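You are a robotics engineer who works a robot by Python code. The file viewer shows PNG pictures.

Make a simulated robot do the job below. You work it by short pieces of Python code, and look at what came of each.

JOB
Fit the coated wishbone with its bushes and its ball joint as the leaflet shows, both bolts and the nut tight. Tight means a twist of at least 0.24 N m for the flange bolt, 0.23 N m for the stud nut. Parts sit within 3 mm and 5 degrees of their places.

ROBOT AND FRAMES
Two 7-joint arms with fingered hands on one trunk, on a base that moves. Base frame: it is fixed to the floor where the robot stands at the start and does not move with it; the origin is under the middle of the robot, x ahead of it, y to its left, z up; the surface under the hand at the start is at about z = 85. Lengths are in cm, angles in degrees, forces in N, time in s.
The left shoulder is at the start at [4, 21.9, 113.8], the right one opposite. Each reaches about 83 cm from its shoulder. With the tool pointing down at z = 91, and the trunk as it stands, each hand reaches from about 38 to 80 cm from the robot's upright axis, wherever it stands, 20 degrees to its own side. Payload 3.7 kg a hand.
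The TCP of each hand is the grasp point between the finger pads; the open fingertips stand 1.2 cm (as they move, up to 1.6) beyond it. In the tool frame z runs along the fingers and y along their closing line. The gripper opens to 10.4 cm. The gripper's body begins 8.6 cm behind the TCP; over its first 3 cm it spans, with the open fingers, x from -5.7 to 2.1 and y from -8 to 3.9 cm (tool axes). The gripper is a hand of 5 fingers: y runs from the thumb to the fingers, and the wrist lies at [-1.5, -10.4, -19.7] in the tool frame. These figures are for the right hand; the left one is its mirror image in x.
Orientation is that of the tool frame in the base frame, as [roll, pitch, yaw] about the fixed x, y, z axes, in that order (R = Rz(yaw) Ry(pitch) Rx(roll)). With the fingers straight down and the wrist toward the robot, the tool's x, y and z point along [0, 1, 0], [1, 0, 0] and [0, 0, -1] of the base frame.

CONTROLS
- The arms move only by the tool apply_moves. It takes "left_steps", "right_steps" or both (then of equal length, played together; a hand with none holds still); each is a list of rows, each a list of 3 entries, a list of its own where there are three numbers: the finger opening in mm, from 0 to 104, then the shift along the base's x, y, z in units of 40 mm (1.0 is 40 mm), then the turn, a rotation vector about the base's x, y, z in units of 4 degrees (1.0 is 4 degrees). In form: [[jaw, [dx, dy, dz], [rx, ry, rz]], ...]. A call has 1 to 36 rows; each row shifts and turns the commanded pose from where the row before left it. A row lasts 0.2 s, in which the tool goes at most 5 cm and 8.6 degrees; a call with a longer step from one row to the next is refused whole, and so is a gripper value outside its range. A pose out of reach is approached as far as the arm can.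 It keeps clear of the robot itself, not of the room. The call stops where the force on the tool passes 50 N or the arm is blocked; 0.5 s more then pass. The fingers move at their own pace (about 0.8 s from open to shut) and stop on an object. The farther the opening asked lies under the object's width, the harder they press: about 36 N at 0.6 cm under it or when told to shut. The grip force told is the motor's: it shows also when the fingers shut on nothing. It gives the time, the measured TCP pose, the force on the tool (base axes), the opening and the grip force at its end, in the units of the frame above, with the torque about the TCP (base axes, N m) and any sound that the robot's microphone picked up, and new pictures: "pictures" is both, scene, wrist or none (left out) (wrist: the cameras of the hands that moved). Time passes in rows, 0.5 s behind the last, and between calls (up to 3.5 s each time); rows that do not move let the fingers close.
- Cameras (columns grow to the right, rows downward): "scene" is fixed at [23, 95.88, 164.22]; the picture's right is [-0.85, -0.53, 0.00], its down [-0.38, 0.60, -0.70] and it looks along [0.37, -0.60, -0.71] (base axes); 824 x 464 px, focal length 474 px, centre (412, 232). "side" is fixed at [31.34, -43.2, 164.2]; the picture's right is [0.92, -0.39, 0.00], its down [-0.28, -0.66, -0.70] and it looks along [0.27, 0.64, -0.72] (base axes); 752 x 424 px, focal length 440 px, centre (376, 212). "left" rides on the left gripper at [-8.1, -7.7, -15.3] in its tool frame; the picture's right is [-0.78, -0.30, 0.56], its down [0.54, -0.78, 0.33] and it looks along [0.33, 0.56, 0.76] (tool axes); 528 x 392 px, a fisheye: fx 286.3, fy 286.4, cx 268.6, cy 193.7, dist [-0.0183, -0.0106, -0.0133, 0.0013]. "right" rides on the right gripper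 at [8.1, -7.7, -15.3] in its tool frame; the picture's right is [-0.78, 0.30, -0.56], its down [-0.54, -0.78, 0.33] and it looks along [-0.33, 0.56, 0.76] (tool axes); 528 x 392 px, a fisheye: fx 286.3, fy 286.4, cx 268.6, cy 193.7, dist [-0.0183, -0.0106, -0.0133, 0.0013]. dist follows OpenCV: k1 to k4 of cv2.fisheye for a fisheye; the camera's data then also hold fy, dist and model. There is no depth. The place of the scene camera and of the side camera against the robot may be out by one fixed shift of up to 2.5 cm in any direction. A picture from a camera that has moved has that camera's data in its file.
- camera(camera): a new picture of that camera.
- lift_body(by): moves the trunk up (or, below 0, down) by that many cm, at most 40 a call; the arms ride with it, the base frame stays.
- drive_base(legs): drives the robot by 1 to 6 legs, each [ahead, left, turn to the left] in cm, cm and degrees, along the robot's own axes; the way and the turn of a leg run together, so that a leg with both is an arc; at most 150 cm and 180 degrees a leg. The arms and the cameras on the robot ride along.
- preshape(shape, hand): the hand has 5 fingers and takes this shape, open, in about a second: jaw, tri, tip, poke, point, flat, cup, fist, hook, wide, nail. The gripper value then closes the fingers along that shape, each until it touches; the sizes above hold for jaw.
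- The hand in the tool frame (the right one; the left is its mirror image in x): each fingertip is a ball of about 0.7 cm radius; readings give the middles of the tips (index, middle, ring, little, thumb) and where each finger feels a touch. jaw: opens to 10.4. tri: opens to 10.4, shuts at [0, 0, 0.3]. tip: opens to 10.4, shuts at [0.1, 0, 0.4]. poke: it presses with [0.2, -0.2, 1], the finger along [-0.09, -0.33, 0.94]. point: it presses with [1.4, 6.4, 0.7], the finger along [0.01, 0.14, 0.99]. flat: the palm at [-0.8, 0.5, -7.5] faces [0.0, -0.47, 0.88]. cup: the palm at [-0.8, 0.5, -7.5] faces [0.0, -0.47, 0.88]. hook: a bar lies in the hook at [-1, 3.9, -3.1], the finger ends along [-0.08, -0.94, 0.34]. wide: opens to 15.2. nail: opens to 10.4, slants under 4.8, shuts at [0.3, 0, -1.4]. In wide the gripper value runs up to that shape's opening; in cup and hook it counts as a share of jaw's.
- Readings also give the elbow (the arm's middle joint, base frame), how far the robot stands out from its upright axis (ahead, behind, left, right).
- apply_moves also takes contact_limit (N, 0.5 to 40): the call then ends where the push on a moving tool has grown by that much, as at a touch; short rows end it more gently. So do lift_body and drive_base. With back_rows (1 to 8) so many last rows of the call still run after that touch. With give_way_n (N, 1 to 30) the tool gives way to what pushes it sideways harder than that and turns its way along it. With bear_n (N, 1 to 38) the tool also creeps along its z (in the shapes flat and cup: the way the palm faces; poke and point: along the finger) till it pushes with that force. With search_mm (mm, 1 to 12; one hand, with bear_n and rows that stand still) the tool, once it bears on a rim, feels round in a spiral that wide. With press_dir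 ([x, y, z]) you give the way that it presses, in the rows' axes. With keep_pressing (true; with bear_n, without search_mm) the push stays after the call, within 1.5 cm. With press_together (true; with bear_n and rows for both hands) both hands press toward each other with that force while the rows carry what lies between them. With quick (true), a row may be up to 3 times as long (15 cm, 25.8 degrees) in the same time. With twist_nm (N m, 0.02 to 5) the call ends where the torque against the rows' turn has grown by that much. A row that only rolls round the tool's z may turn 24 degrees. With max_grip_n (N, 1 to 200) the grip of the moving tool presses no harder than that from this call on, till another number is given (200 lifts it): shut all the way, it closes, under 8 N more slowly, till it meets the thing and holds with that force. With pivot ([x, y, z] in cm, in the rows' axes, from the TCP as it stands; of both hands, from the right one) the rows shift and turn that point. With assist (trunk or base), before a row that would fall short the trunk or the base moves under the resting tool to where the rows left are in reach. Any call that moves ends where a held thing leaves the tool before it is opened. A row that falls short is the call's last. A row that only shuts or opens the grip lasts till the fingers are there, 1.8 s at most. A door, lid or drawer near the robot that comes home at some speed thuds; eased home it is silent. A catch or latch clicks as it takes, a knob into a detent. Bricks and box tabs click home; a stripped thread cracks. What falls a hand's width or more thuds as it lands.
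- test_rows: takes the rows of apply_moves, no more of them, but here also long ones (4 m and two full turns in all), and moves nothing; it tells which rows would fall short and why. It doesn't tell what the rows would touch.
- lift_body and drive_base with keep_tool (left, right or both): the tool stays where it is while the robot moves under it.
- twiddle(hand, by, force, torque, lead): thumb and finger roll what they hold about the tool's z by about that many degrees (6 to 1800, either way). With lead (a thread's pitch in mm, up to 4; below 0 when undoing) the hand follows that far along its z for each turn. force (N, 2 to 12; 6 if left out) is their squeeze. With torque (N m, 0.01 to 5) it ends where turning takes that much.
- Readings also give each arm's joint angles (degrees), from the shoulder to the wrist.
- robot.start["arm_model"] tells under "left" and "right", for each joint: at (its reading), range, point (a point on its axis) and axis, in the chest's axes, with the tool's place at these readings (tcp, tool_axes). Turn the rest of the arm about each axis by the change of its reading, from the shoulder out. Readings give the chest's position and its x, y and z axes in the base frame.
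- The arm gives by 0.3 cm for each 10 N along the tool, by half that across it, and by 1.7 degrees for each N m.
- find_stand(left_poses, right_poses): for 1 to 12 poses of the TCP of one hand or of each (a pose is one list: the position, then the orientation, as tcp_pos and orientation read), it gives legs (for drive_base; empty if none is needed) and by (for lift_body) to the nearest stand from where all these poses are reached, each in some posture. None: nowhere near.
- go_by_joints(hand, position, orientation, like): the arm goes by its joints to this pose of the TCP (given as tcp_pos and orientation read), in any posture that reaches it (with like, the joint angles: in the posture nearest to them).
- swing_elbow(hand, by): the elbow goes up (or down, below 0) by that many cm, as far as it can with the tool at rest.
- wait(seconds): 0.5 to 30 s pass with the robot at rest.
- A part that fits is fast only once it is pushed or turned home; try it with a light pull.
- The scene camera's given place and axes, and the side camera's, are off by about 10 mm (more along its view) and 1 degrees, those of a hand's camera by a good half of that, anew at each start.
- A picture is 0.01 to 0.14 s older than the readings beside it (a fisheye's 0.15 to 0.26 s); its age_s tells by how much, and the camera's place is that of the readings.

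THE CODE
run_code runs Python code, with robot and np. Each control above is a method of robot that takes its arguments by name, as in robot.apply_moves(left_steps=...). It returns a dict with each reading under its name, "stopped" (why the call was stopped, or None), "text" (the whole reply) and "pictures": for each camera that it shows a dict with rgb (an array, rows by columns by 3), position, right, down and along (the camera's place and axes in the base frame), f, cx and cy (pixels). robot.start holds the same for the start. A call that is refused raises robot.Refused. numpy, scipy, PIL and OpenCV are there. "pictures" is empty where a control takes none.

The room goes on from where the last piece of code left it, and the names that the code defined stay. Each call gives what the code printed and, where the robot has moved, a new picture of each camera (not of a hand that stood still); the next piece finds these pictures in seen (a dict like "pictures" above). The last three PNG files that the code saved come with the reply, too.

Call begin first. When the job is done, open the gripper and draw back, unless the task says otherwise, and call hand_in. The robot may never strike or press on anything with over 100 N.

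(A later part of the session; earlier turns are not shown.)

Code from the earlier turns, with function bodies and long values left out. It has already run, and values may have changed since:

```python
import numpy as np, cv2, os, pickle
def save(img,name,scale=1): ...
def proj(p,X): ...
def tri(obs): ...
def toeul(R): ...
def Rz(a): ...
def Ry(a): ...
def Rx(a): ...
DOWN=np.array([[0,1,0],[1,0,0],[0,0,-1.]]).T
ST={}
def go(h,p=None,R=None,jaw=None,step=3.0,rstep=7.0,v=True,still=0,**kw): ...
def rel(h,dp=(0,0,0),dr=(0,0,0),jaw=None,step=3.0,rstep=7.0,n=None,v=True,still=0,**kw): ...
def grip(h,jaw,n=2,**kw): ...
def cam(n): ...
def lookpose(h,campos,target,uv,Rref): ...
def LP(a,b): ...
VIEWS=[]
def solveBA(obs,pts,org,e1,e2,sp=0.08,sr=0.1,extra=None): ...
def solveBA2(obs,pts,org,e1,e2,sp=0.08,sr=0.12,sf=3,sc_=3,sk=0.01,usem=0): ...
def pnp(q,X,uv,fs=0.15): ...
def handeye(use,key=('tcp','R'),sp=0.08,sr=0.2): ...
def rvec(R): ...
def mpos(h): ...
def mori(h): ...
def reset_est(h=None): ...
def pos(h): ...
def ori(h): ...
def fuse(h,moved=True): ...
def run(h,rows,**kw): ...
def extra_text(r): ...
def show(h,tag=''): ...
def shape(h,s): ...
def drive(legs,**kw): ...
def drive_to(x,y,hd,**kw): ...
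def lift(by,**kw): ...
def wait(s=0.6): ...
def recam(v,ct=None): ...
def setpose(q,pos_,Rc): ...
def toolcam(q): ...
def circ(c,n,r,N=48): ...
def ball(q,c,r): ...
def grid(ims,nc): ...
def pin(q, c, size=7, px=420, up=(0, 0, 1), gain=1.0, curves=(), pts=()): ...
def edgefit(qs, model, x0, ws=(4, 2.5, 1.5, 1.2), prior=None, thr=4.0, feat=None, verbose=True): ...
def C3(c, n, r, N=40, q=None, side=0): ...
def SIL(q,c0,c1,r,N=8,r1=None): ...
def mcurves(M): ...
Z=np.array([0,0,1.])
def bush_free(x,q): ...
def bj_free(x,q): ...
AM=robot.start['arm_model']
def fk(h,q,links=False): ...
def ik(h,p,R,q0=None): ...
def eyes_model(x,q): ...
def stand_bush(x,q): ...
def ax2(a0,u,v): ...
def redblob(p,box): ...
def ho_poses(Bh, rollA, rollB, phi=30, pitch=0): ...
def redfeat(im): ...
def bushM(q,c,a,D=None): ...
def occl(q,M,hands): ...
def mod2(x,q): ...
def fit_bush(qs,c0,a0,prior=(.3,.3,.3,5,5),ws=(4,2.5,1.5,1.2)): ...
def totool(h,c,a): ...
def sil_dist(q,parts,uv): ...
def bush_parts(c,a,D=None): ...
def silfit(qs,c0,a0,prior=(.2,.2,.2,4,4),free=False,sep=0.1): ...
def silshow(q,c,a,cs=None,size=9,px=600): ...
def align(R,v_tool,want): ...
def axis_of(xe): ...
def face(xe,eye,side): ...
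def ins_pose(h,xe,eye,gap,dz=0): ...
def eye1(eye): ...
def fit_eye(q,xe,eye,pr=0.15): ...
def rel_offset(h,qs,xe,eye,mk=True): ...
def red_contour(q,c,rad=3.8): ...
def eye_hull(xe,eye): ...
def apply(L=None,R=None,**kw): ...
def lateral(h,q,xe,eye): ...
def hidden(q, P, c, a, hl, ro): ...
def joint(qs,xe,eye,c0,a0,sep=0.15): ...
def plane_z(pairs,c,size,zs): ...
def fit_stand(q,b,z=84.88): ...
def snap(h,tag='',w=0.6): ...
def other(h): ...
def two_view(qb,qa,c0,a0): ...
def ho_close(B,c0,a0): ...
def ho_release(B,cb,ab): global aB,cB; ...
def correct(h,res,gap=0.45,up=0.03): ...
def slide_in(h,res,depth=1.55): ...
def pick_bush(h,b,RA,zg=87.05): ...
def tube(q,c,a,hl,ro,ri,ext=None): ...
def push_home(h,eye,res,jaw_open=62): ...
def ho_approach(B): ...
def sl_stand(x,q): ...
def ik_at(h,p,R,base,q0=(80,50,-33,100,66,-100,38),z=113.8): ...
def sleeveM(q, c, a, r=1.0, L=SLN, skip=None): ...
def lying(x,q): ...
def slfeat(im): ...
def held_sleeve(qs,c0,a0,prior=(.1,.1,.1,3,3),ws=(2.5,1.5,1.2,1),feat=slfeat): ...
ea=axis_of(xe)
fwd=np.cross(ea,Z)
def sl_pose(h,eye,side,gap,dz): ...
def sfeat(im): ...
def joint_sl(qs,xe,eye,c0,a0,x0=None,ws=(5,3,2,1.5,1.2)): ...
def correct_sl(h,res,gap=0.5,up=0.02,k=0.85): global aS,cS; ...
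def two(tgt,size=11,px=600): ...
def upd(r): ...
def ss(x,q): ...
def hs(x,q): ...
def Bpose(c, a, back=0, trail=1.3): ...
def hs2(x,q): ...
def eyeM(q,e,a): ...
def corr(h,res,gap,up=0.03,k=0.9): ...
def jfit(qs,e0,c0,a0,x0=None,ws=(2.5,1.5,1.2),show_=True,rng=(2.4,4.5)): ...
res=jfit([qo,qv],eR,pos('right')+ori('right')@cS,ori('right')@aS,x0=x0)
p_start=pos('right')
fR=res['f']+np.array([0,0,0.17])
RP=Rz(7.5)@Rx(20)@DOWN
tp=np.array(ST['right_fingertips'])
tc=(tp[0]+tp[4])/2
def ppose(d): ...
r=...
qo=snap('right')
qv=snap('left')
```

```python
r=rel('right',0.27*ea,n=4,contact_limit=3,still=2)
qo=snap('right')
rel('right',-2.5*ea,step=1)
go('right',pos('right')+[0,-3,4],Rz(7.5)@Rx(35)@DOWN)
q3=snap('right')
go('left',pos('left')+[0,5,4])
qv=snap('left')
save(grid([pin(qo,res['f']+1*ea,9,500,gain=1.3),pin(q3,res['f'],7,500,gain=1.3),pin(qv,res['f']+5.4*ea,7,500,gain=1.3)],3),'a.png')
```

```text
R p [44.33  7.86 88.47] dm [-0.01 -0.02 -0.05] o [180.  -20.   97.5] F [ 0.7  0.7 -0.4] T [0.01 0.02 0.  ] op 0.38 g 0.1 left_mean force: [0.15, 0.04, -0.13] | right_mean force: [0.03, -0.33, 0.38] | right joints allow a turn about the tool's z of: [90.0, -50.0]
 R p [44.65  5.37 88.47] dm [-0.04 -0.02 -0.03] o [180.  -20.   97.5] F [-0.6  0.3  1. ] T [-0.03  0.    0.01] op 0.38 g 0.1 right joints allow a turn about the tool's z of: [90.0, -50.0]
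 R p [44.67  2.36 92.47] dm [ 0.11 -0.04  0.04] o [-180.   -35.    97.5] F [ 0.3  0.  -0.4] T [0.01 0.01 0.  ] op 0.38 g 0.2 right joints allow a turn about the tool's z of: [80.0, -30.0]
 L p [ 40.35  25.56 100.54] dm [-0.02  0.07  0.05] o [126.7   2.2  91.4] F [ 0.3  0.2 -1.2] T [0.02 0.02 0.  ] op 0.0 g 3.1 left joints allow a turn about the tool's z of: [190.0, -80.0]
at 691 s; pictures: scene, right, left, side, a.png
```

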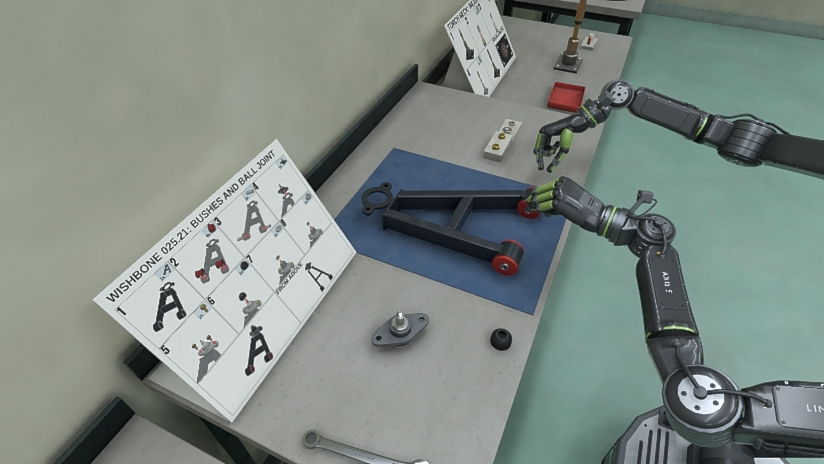

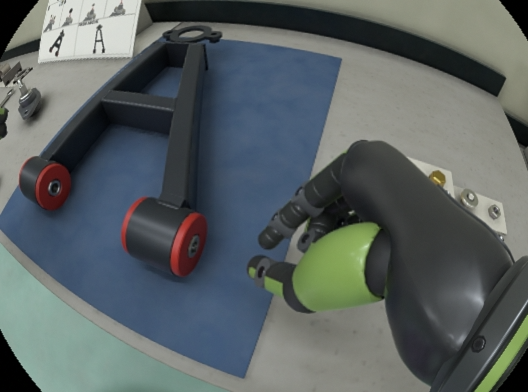

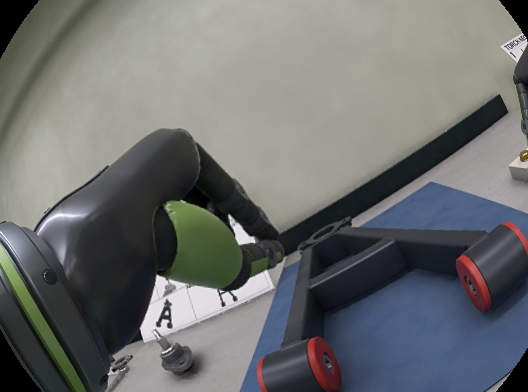

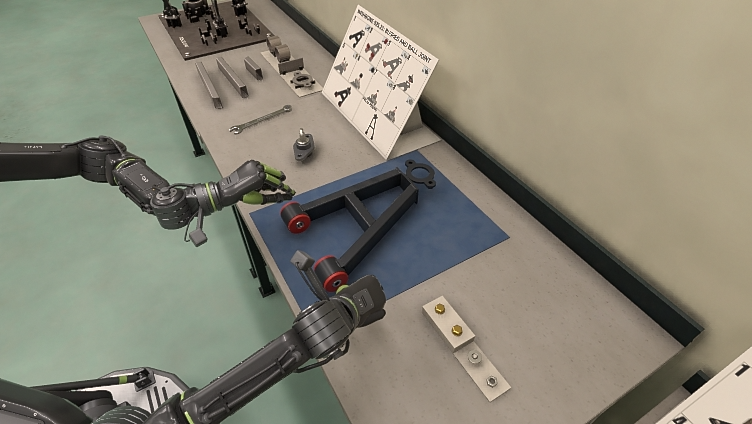

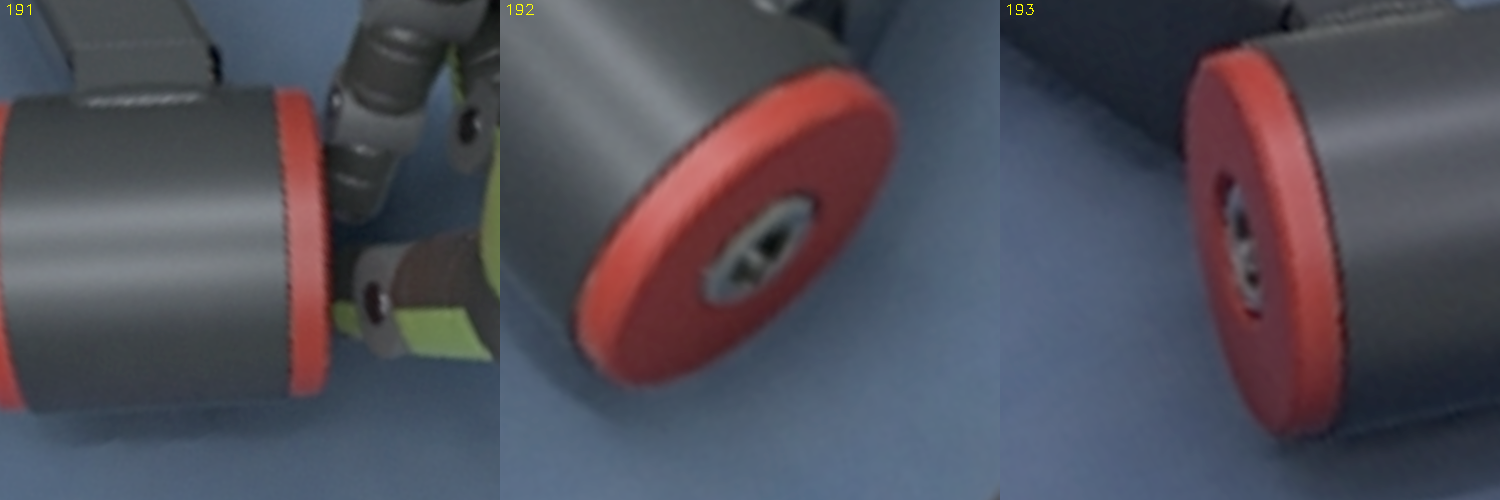

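```python
go('right',[40,2,104],Rz(7.5)@DOWN)
go('left',[36,38,108],ori('left'))
go('left',[26,48,106],Rz(7.5)@DOWN)
go('right',[30,4,106],Rz(7.5)@DOWN)
print(ST['left_joint angles'],ST['right_joint angles'])
drive_to(0,24,7.5)
print(pos('left'),pos('right'),ST['stands out'])
s=cam('scene'); d=cam('side')
```

```text
R p [ 40.01   1.99 104.01] dm [ 0.04 -0.03  0.08] o [-180.     0.    97.5] F [ 0.   0.4 -0.4] T [-0.02  0.02 -0.01] op 0.38 g 0.1 right joints allow a turn about the tool's z of: [110.0, -80.0]
 L p [ 36.02  38.   107.97] dm [ 0.12 -0.01 -0.17] o [126.7   2.2  91.4] F [ 0.2 -0.8  0.8] T [-0.01  0.01  0.  ] op 0.0 g 3.2 left joints allow a turn about the tool's z of: [90.0, -110.0]
 L p [ 26.01  48.   105.98] dm [ 0.03  0.02 -0.1 ] o [180.    0.   97.5] F [-0.9  0.3  0.4] T [0.01 0.01 0.06] op 0.0 g 3.0 left joints allow a turn about the tool's z of: [130.0, -130.0]
 R p [ 29.98   4.02 106.02] dm [-0.09  0.1   0.08] o [-180.     0.    97.5] F [ 0.  -0.5  0.8] T [ 0.01  0.   -0.02] op 0.38 g 0.0 right joints allow a turn about the tool's z of: [140.0, -130.0]
[84.0, 41.2, -59.9, 104.0, 59.6, -95.5, 52.7] [76.3, 52.7, -48.6, 107.9, 62.0, -96.1, 43.0]
base [1.05, 24.26, 7.6] None 
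[ 51.89  48.93 105.77] [ 55.61   5.04 105.94] [58.0, 35.6, 49.1, 54.1]
at 701 s; pictures: scene, right, left, side
```

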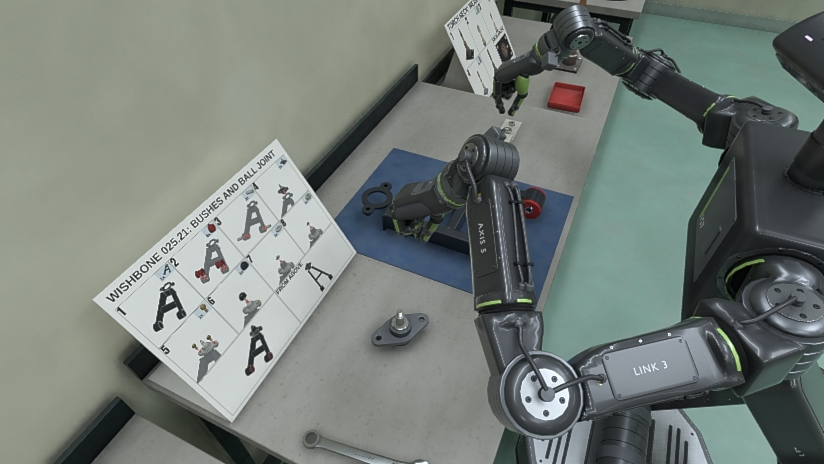

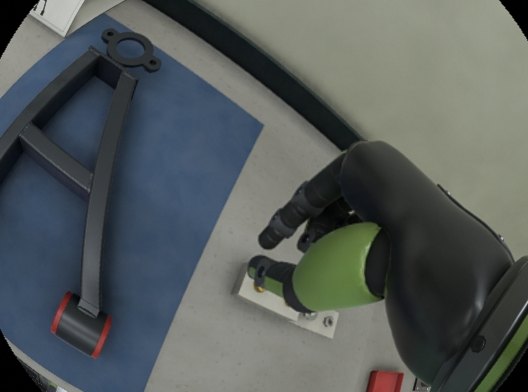

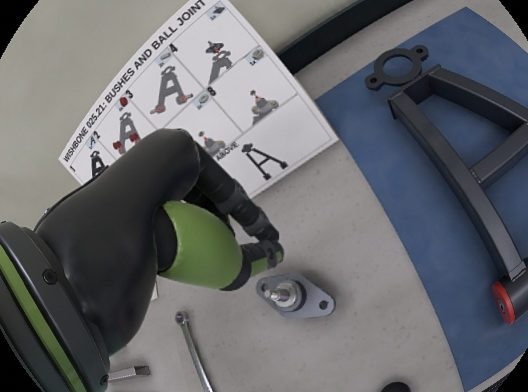

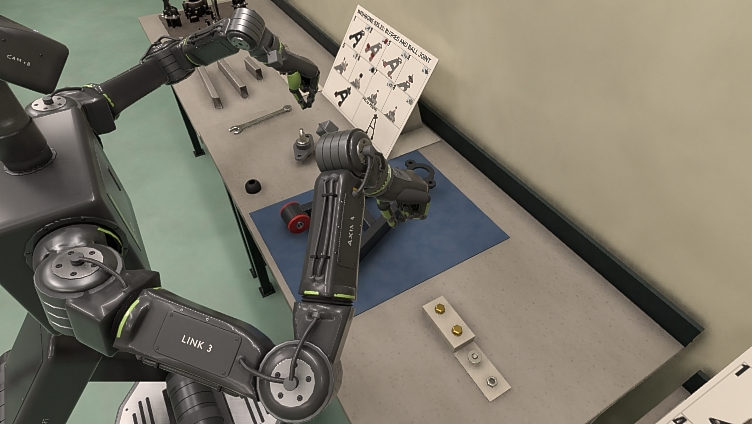

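```python
drive([[7,0,0]])
RG=np.array([76.3,31.5,89.5])
for h,p,R in [('left',RG+[0,0,3],Rz(7.5)@DOWN),('left',RG+[0,0,9],Rz(0)@DOWN),('right',RG+[-0.6,4.5,3],Rz(20)@DOWN),('right',RG+[-0.6,4.5,9],Rz(20)@DOWN),('right',RG+[-0.6,4.5,3],Rz(60)@DOWN),('right',RG+[-0.6,4.5,3],Rz(-20)@DOWN),('left',[51.2,57.1,89],Rz(-30)@DOWN),('left',[51.2,57.1,89],Rz(10)@DOWN)]:
    print(h,p,toeul(R)[2].round(),ik(h,np.array(p),R))
print(AM['right']['range'])
print(pos('left'),pos('right'))
```

```text
base [8.02, 24.94, 7.6] None 
left [76.3 31.5 92.5] 97.0 (array([ 82.1,  -5.6, -72.8,  38.3,  45.3, -67.5,  45.9]), 0.0)
left [76.3 31.5 98.5] 90.0 (array([ 87.1,  -4.2, -69.2,  39.3,  51. , -69.9,  35.3]), 0.0)
right [75.7 36.  92.5] 110.0 (array([ 79. ,  -1.7, -65.3,  42.4,  46.1, -65.4,  30.2]), 0.0)
right [75.7 36.  98.5] 110.0 (array([ 84.8,  -2.2, -63.4,  41.8,  48.8, -70.5,  28.5]), 0.0)
right [75.7 36.  92.5] 150.0 (array([ 84.4,  -9.9, -46.6,  10.9,  68. , -62.1, -39.8]), 0.07)
right [75.7 36.  92.5] 70.0 (array([ 85.8, -20.7, -71.9,  12.6,  36.8, -72.9,  65.3]), 0.03)
left [51.2, 57.1, 89] 60.0 (array([ 59.2,  68.1, -63.1, 110.6,  77.6, -54.9,   2.4]), 0.0)
left [51.2, 57.1, 89] 100.0 (array([ 61.5,  64.1, -67.5, 121.1,  46.3, -73.3,  60.5]), 0.0)
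[[-66.0, 170.0], [-23.0, 147.0], [-147.0, 147.0], [2.0, 144.0], [-164.0, 164.0], [-115.0, 115.0], [-172.0, 172.0]]
[ 58.72  50.03 105.79] [ 62.66   6.14 106.09]
at 702 s; pictures: scene, right, left, side
```

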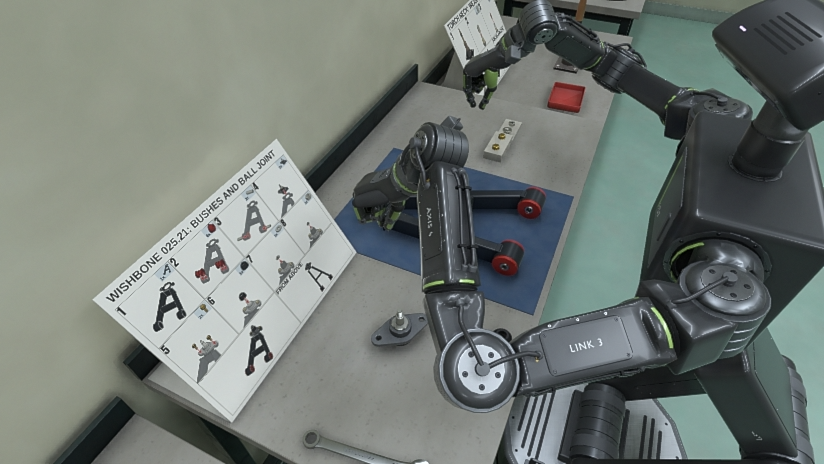

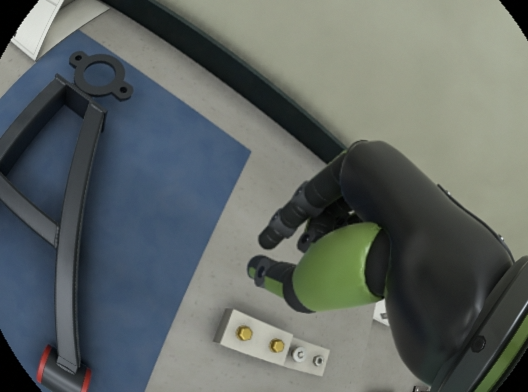

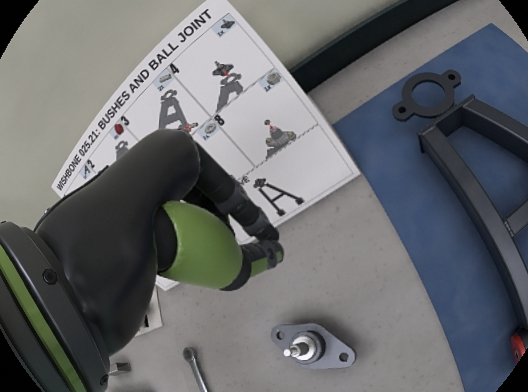

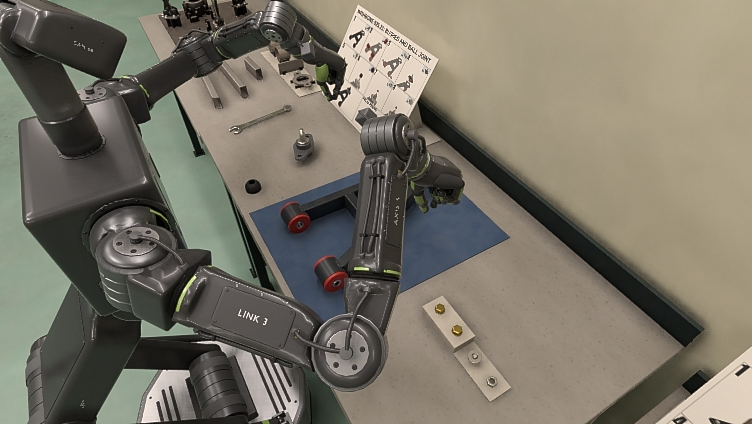

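```python
RV=[]
go('right',[72,20,98],Rz(15)@DOWN); RV.append(snap('right'))
go('right',[77,27,96],Rz(15)@DOWN); RV.append(snap('right'))
go('right',[73,22,95],Rz(15)@Rx(35)@DOWN); RV.append(snap('right'))
go('right',[64,6,104],Rz(7.5)@DOWN)
go('left',[68,38,102],Rz(0)@DOWN); RV.append(snap('left'))
go('left',[73,35,97],Rz(0)@DOWN); RV.append(snap('left'))
save(grid([pin(q,RG,14,500,gain=1.6) for q in RV],3),'a.png')
```

```text
R p [71.92 20.06 97.91] dm [-0.08  0.07 -0.09] o [180.    0.1 105. ] F [ 0.4  1.  -0.9] T [ 0.01 -0.02  0.01] op 0.38 g 0.1 right joints allow a turn about the tool's z of: [100.0, -80.0]
 R p [76.96 26.97 95.96] dm [-0.08 -0.06 -0.07] o [180.    0.1 105. ] F [ 0.6 -0.1 -0.3] T [ 0.02 -0.02 -0.01] op 0.38 g 0.0 right joints allow a turn about the tool's z of: [60.0, -50.0]
 R p [73.03 22.   95.02] dm [ 0.09 -0.02  0.08] o [180. -35. 105.] F [0.5 0.2 0.7] T [ 0.02 -0.01  0.03] op 0.38 g 0.0 right joints allow a turn about the tool's z of: [90.0, -60.0]
 R p [ 64.05   5.94 104.  ] dm [ 0.2  -0.23 -0.01] o [-180.    -0.    97.5] F [ 0.9 -0.3 -0.3] T [ 0.01 -0.01  0.04] op 0.38 g 0.0 right joints allow a turn about the tool's z of: [140.0, -120.0]
 L p [ 68.12  37.96 102.01] dm [ 0.12 -0.03  0.  ] o [180.    0.   89.9] F [-0.4  0.6 -0.3] T [-0.02  0.01 -0.02] op 0.0 g 2.9 left joints allow a turn about the tool's z of: [80.0, -80.0]
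 L p [73.   34.96 97.01] dm [ 0.   -0.09  0.03] o [180.    0.   89.9] F [ 0.5  0.2 -0.1] T [ 0.02 -0.02  0.04] op 0.0 g 2.7 left joints allow a turn about the tool's z of: [60.0, -50.0]
at 717 s; pictures: scene, right, left, side, a.png
```

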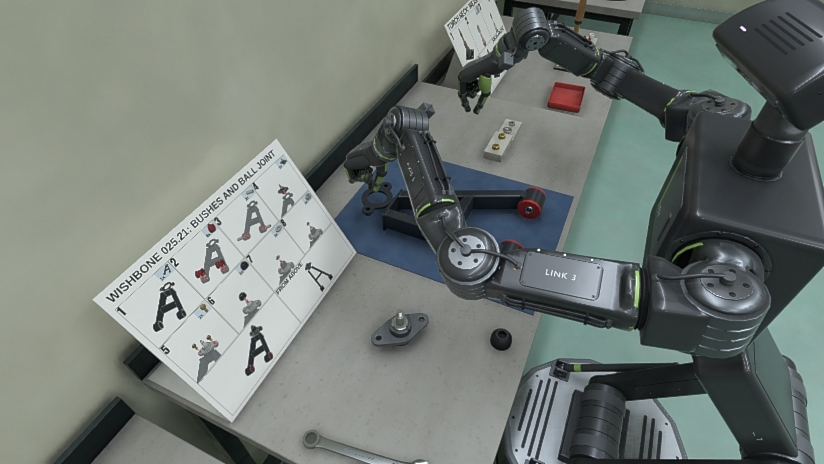

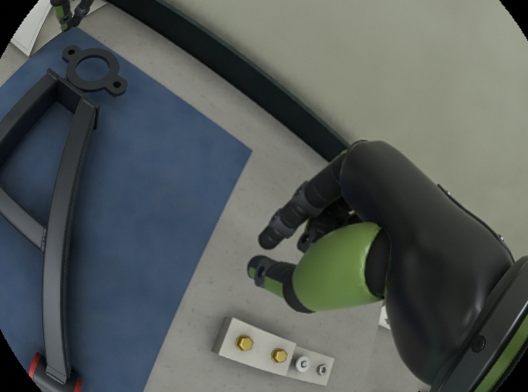

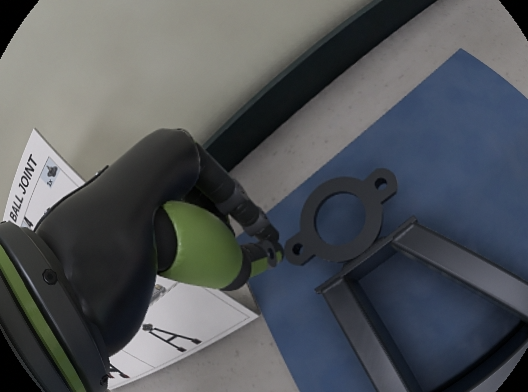

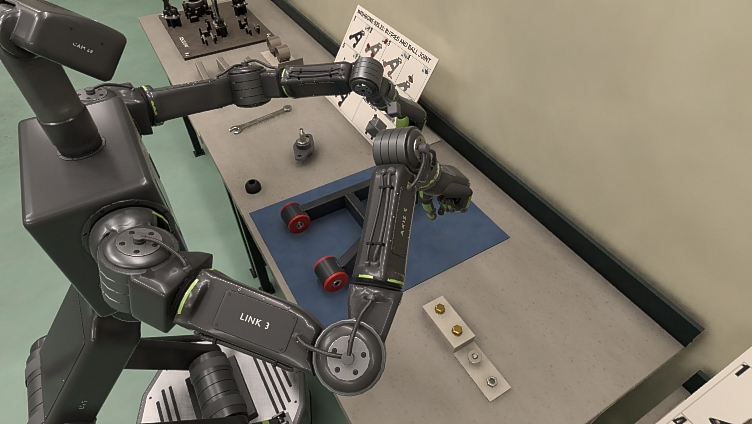

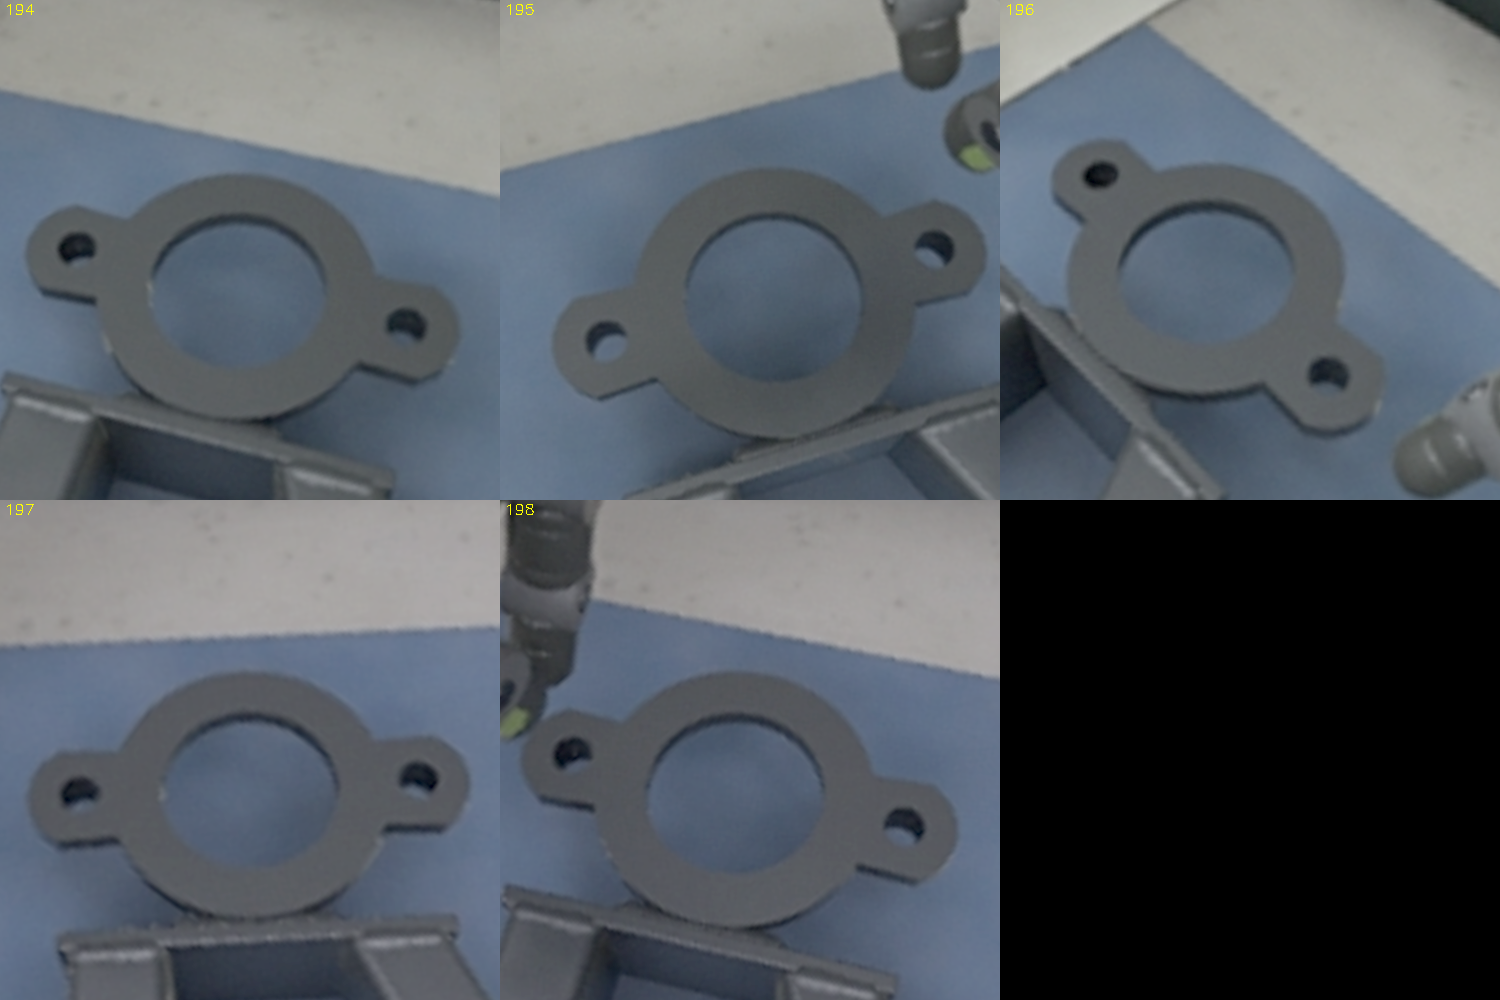

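```python
def ringframe(x):
    R=Rz(x[3])@Ry(x[4])@Rx(x[5]); return np.array(x[:3]),R
def ringM(x,q):
    c,R=ringframe(x); n=R[:,2]; M=[]
    if len(x)>10 and q['i'] in RIDX: k=RIDX.index(q['i']); c=c+x[10+3*k:13+3*k]
    M.append(C3(c,n,x[6],48))
    P,T,v=C3(c,n,x[7],64); loc=(P-c)@R
    v=(abs(loc[:,0])>1.7)&(((q['position']-P)*(P-c)).sum(1)<0)
    M.append((P,T,v))
    for s in(1,-1): M.append(C3(c+s*x[8]*R[:,1],n,x[9],20))
    return M
RIDX=[q['i'] for q in RV]
obs=[]
# rough start from the pictures
x0=np.array([75.5,31.7,89.5,7.5,0,0,2.45,3.8,4.52,0.5])
def px2ray(q,u,v,size=14,px=500,c=RG):
    z=c-q['position']; z=z/np.linalg.norm(z); xx=np.cross(z,Z); xx/=np.linalg.norm(xx); y=np.cross(z,xx)
    return proj(q,c+xx*(u-px/2)*size/px+y*(v-px/2)*size/px)
HL=[(77,248),(106,339),(100,174),(80,292),(73,253)]; HR=[(406,325),(434,247),(329,374),(418,278),(404,326)]
hl,e1=tri([(q,px2ray(q,*u)) for q,u in zip(RV,HL)]); hr,e2=tri([(q,px2ray(q,*u)) for q,u in zip(RV,HR)]); print(hl,e1,hr,e2,np.linalg.norm(hl-hr))
x0[:3]=(hl+hr)/2; x0[3]=np.degrees(np.arctan2(*(hl-hr)[[1,0]]))-90
xr=edgefit(RV,ringM,np.r_[x0,np.zeros(15)],prior=np.r_[[1,1,1,3,2,2,.3,.3,.2,.1],[0.1]*15],ws=(3,2,1.5,1.2),thr=2)
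save(grid([pin(q,x0[:3],13,500,gain=1.6,curves=mcurves(ringM(xr,q))) for q in RV],3),'a.png')
```

```text
[74.09 35.71 90.36] [0.9, 1.5, 0.2, 1.4, 0.5] [75.23 26.78 90.41] [0.8, 1.5, 0.3, 1.3, 0.9] 8.998957342216125
fit [74.65 31.26 90.34  7.38 -0.03 -0.13  2.35  3.71  4.51  0.52  0.   -0.07 -0.03 -0.01 -0.12  0.06  0.01  0.01 -0.06  0.    0.13  0.06 -0.    0.05 -0.02] n [105, 108, 108, 96, 107] med 0.11
at 717 s; pictures: a.png
```

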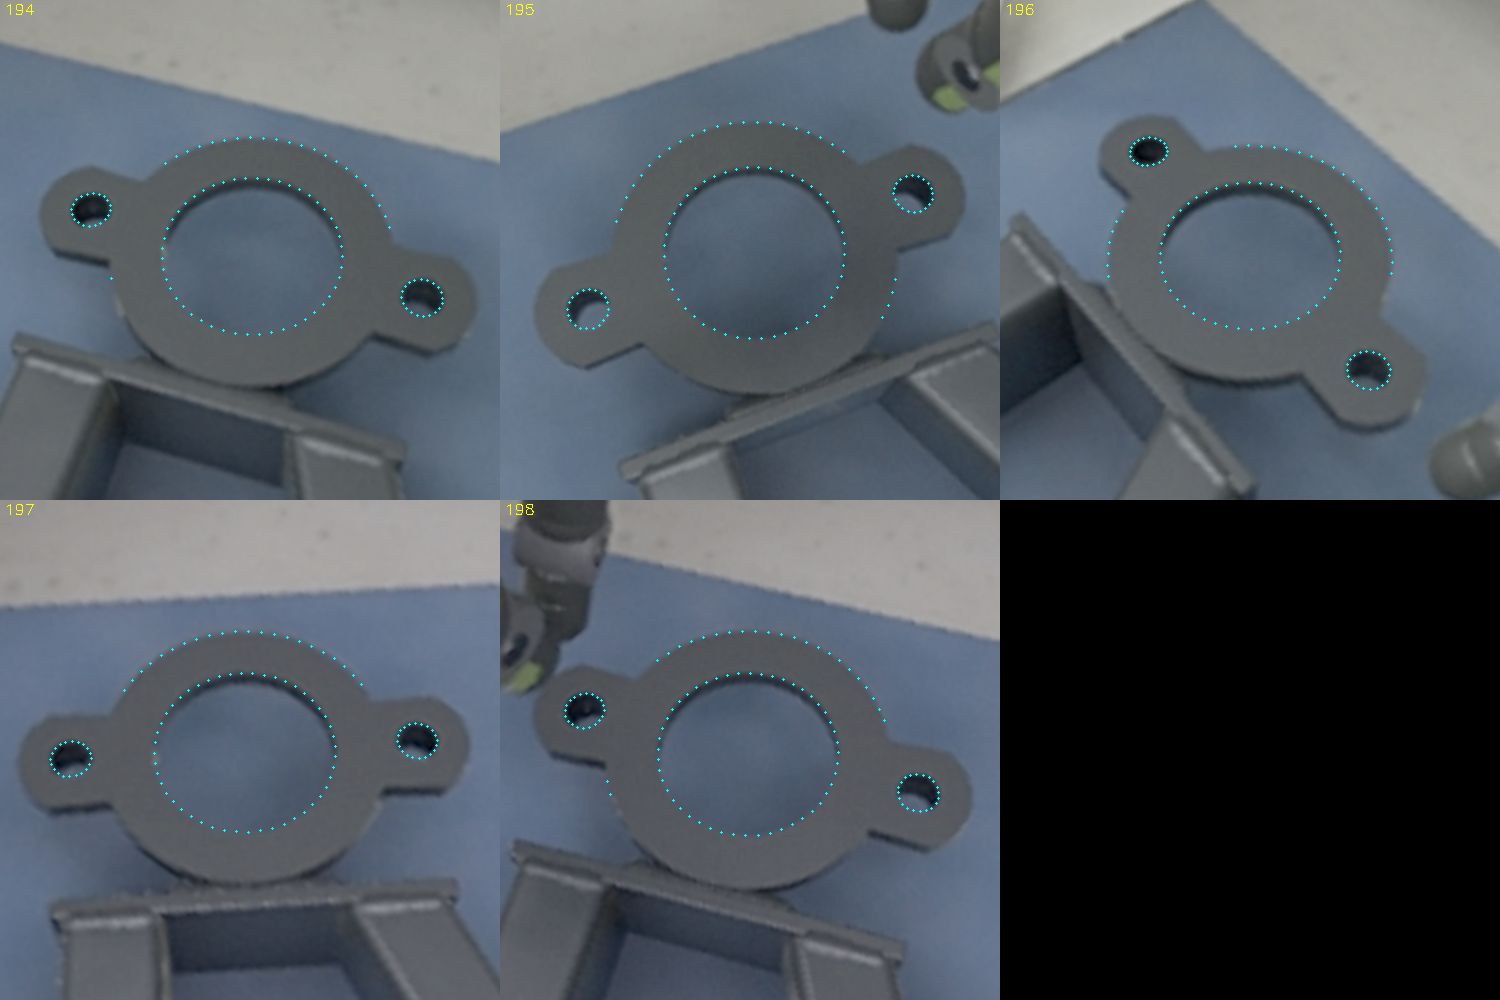

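```python
go('left',[64,40,104],Rz(0)@DOWN)
BJ=np.array([51.23,57.13,87.63])
shape('left','tri')
RK=Rz(-33)@DOWN
BV=[]
go('left',[50,52,103],Rz(-15)@DOWN,jaw=70); BV.append(snap('left'))
go('left',BJ+[0,0,10],RK,jaw=70); BV.append(snap('left'))
pO,RO=lookpose('right',[45,36,97],BJ,(120,200),Rz(60)@Rx(45)@DOWN); print(pO,toeul(RO),ik('right',pO,RO))
for nm,v in dict(wrist=[-1.5,-10.4,-19.7],little=[-5.8,0,-5],f=[0,5,0],th=[0,-5,0],th2=[0,-6,-8]).items(): print(nm,pO+RO@np.array(v))
save(grid([pin(q,BJ,14,600,gain=1.3) for q in BV],2),'a.png')
```

```text
L p [ 64.03  40.05 104.02] dm [0.09 0.14 0.04] o [180.   0.  90.] F [-0.4 -0.6 -0.4] T [ 0.01 -0.03  0.03] op 0.0 g 2.9 left joints allow a turn about the tool's z of: [110.0, -100.0]
left tri 9.62 [[-0.73, 5.64, 0.4], [0.91, 5.62, 0.35], [2.4, -0.8, -5.58], [3.56, -0.81, -6.22], [-0.07, -5.76, 0.24]] None
 L p [ 49.97  51.98 102.97] dm [-0.13 -0.06 -0.1 ] o [180.   0.  75.] F [-1.4  0.5 -0.5] T [ 0.04  0.04 -0.02] op 7.16 g 0.2 left joints allow a turn about the tool's z of: [190.0, -160.0]
 L p [51.2  57.12 97.62] dm [-0.15 -0.04 -0.06] o [-180.   -0.   57.] F [-0.3  0.6  0.8] T [-0.01  0.   -0.02] op 7.16 g 0.0 left joints allow a turn about the tool's z of: [170.0, -180.0]
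[56.2  45.58 86.35] [142.48 -38.19 137.26] (array([ 28.1,   9.6, -47.4,  93.1,  27.3, -27.2,  39.5]), 0.0)
wrist [47.55 26.01 92.73]
little [59.29 38.59 85.88]
f [60.28 47.22 88.75]
th [52.13 43.95 83.96]
th2 [50.89 37.38 88.47]
at 723 s; pictures: scene, left, side, a.png
```

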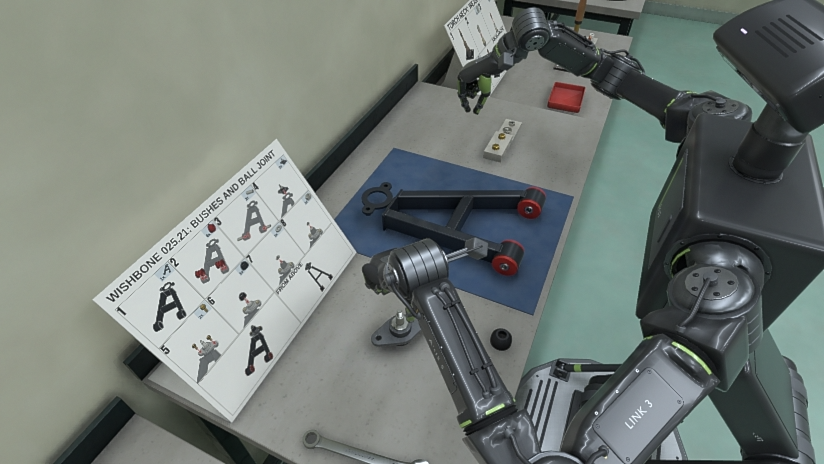

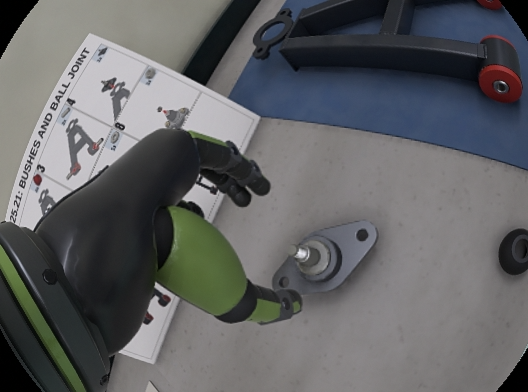

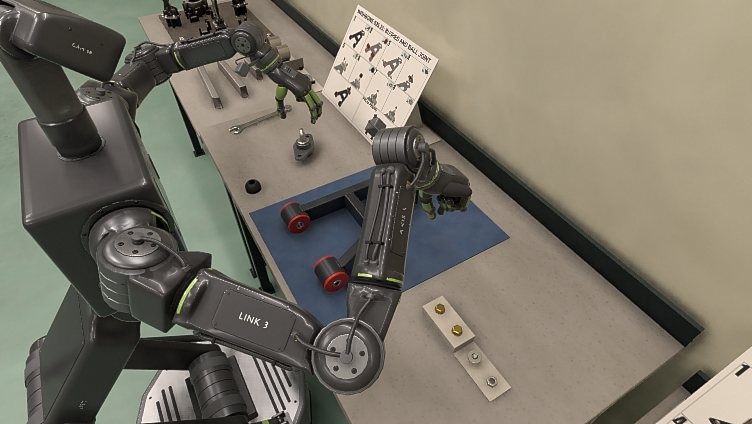

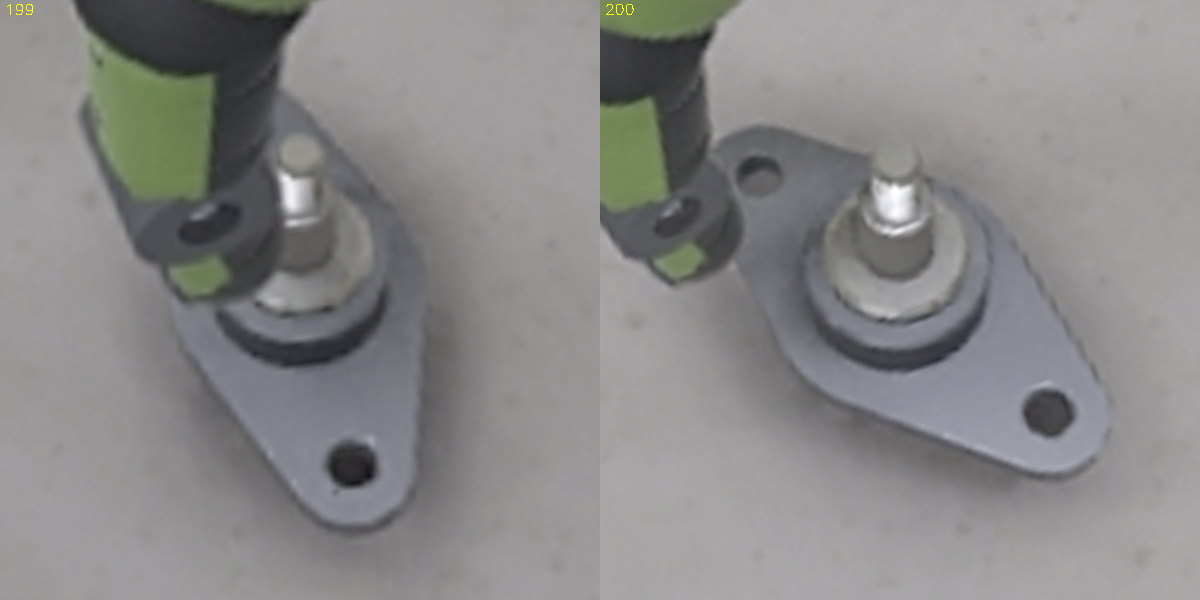

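```python
def bjM(x,q,c=None,R=None):
    if c is None: c=np.array(x[:3]); R=Rz(x[3])
    if len(x)>10 and q['i'] in BIDX: k=BIDX.index(q['i']); c=c+x[10+3*k:13+3*k]
    n=R[:,2]; M=[]
    for s in(1,-1): M.append(C3(c+s*4.51*R[:,1],n,0.57,20))
    M.append(C3(c,n,x[4],40,q,1)); M.append(C3(c+x[5]*n,n,x[4],40,q,1))
    M.append(C3(c+x[7]*n,n,x[6],40,q,1))
    M.append(C3(c+x[9]*n,n,x[8],16,q,-1))
    return M
QS=[VIEWS[171],VIEWS[173],VIEWS[174],BV[1]]
BIDX=[q['i'] for q in QS]
xb=edgefit(QS,bjM,np.r_[51.23,57.13,87.63,-30.7,2.04,1.4,1.6,1.7,0.45,5.9,np.zeros(12)],prior=np.r_[[1,1,1,3,.3,.4,.3,.4,.2,.5],[0.12]*12],ws=(4,3,2,1.5,1.2),thr=2)
ims=[pin(q,BJ+[0,0,1.5],13,600,gain=1.3,curves=mcurves(bjM(xb,q))) for q in QS]
save(grid(ims,2),'a.png')
save(grid([pin(VIEWS[i],BJ+[0,0,1.],13,500,gain=1.3) for i in (182,184,193)],3),'b.png')
```

```text
fit [ 51.32  57.18  87.74 -30.58   2.05   1.46   1.57   1.95   0.46   5.8   -0.03  -0.02  -0.    -0.04  -0.     0.01   0.    -0.03  -0.07   0.1    0.05   0.06] n [102, 102, 101, 91] med 0.16
at 723 s; pictures: a.png, b.png
```

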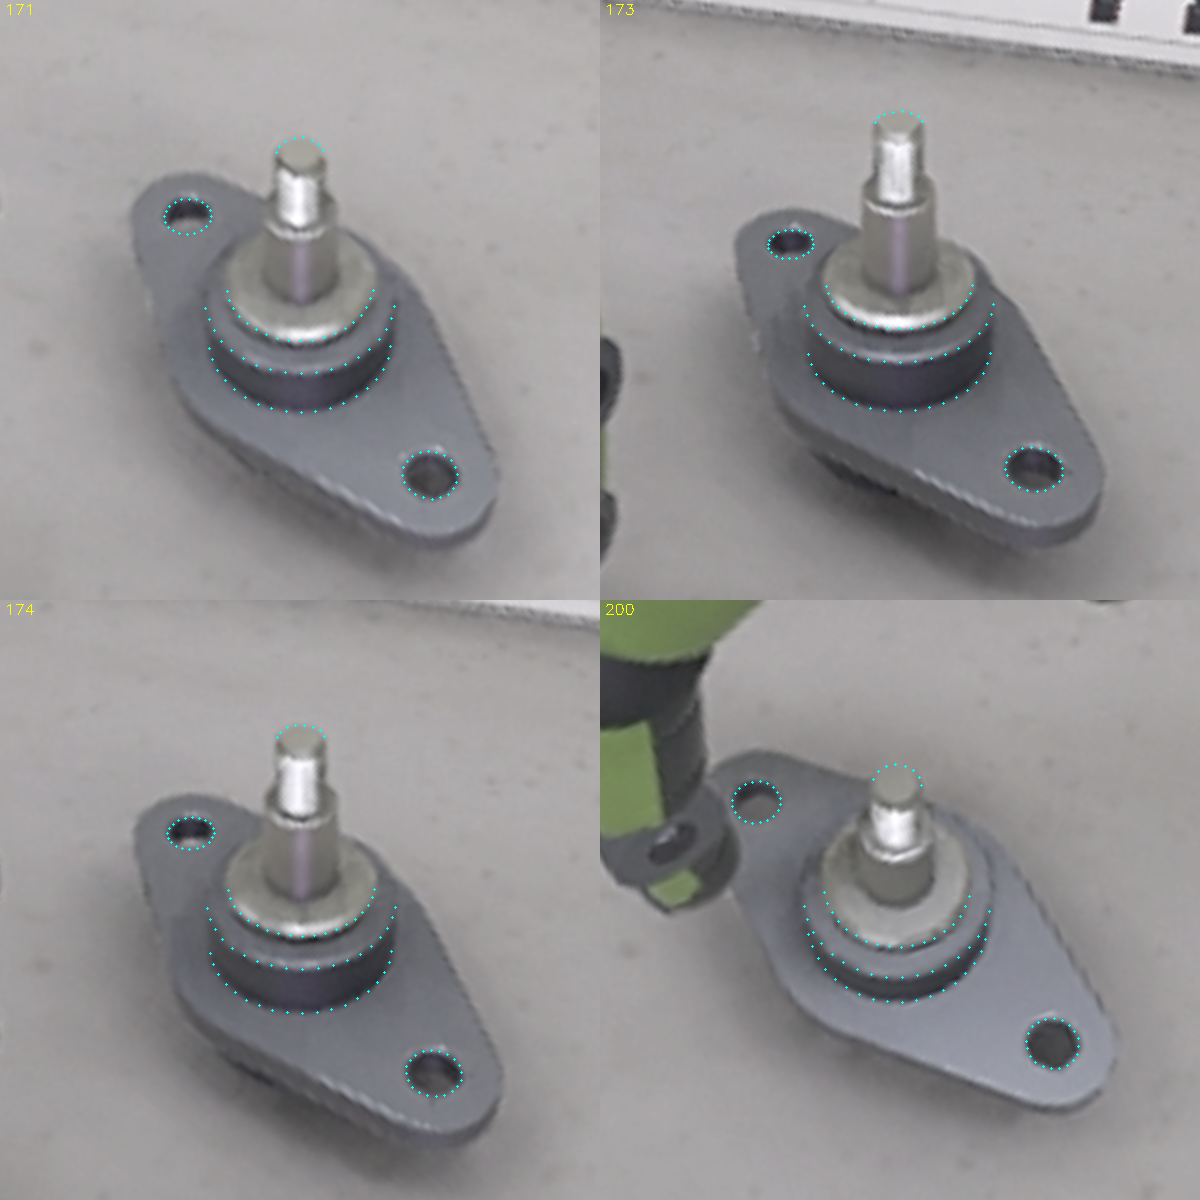

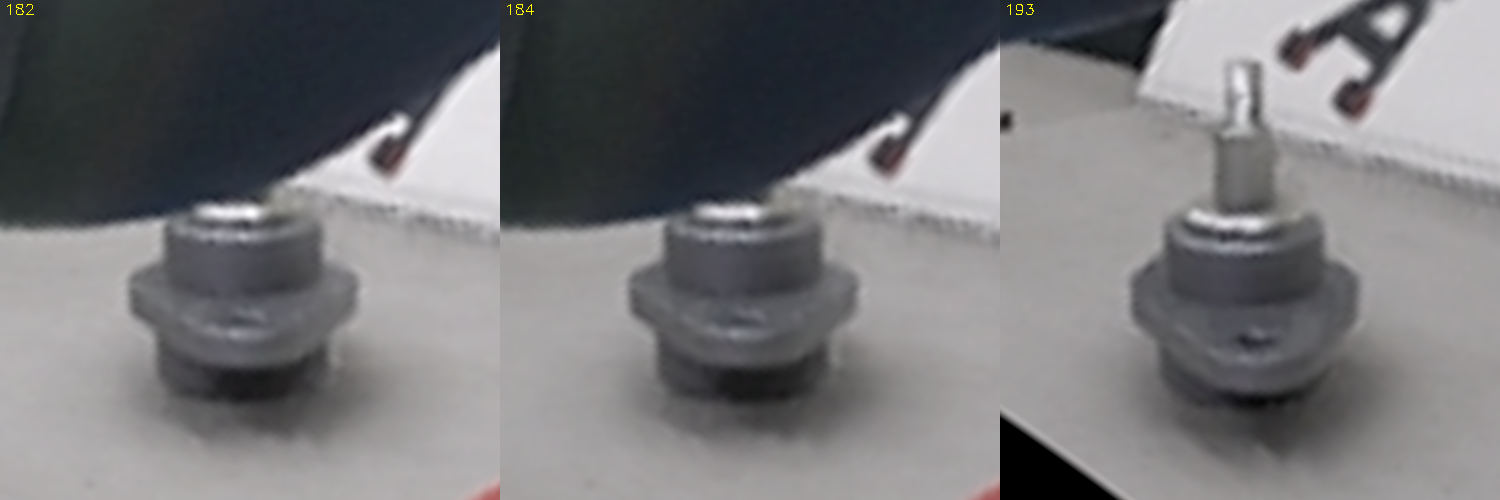

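```python
cB=xb[:3]+xb[19:22]; print(cB)
pg=np.array([cB[0],cB[1],89.2])+RK[:,1]*0.1
go('left',pg+[0,0,4],RK,jaw=58,max_grip_n=10)
r=go('left',pg,RK,step=0.7,contact_limit=3)
q=snap('left'); BIDX=[]
def bj1(x,q): return [m for i,m in enumerate(bjM(np.r_[x[:4],xb[4:10]],q))]
x1=edgefit([q],bj1,np.r_[cB,xb[3]],prior=(.5,.5,.05,2),ws=(3,2,1.5,1.2),thr=2)
print(totool('left',x1[:3],Z)[0], ST['left_fingertips'])
save(pin(q,cB+[0,0,1],13,700,gain=1.3,curves=mcurves(bj1(x1,q))),'a.png')
```

```text
[51.42 57.23 87.81]
 L p [51.53 57.18 93.2 ] dm [ 0.14  0.03 -0.02] o [-180.   -0.   57.] F [-0.1 -0.4  0.4] T [0.03 0.03 0.03] op 5.64 g 0.0 left joints allow a turn about the tool's z of: [170.0, -160.0]
 L p [51.53 57.19 89.18] dm [ 0.13  0.05 -0.07] o [-180.   -0.   57.] F [ 0.   0.6 -0.2] T [-0.02 -0.05 -0.02] op 5.8 g 0.1 left joints allow a turn about the tool's z of: [170.0, -160.0]
fit [ 51.28  57.26  87.87 -30.55] n [76] med 0.12
[-0.08 -0.24  1.31] [[-0.94, 3.54, 0.34], [0.93, 3.59, 0.36], [2.48, -0.72, -5.54], [3.58, -0.78, -6.17], [0.03, -3.71, 0.27]]
at 727 s; pictures: scene, left, side, a.png
```

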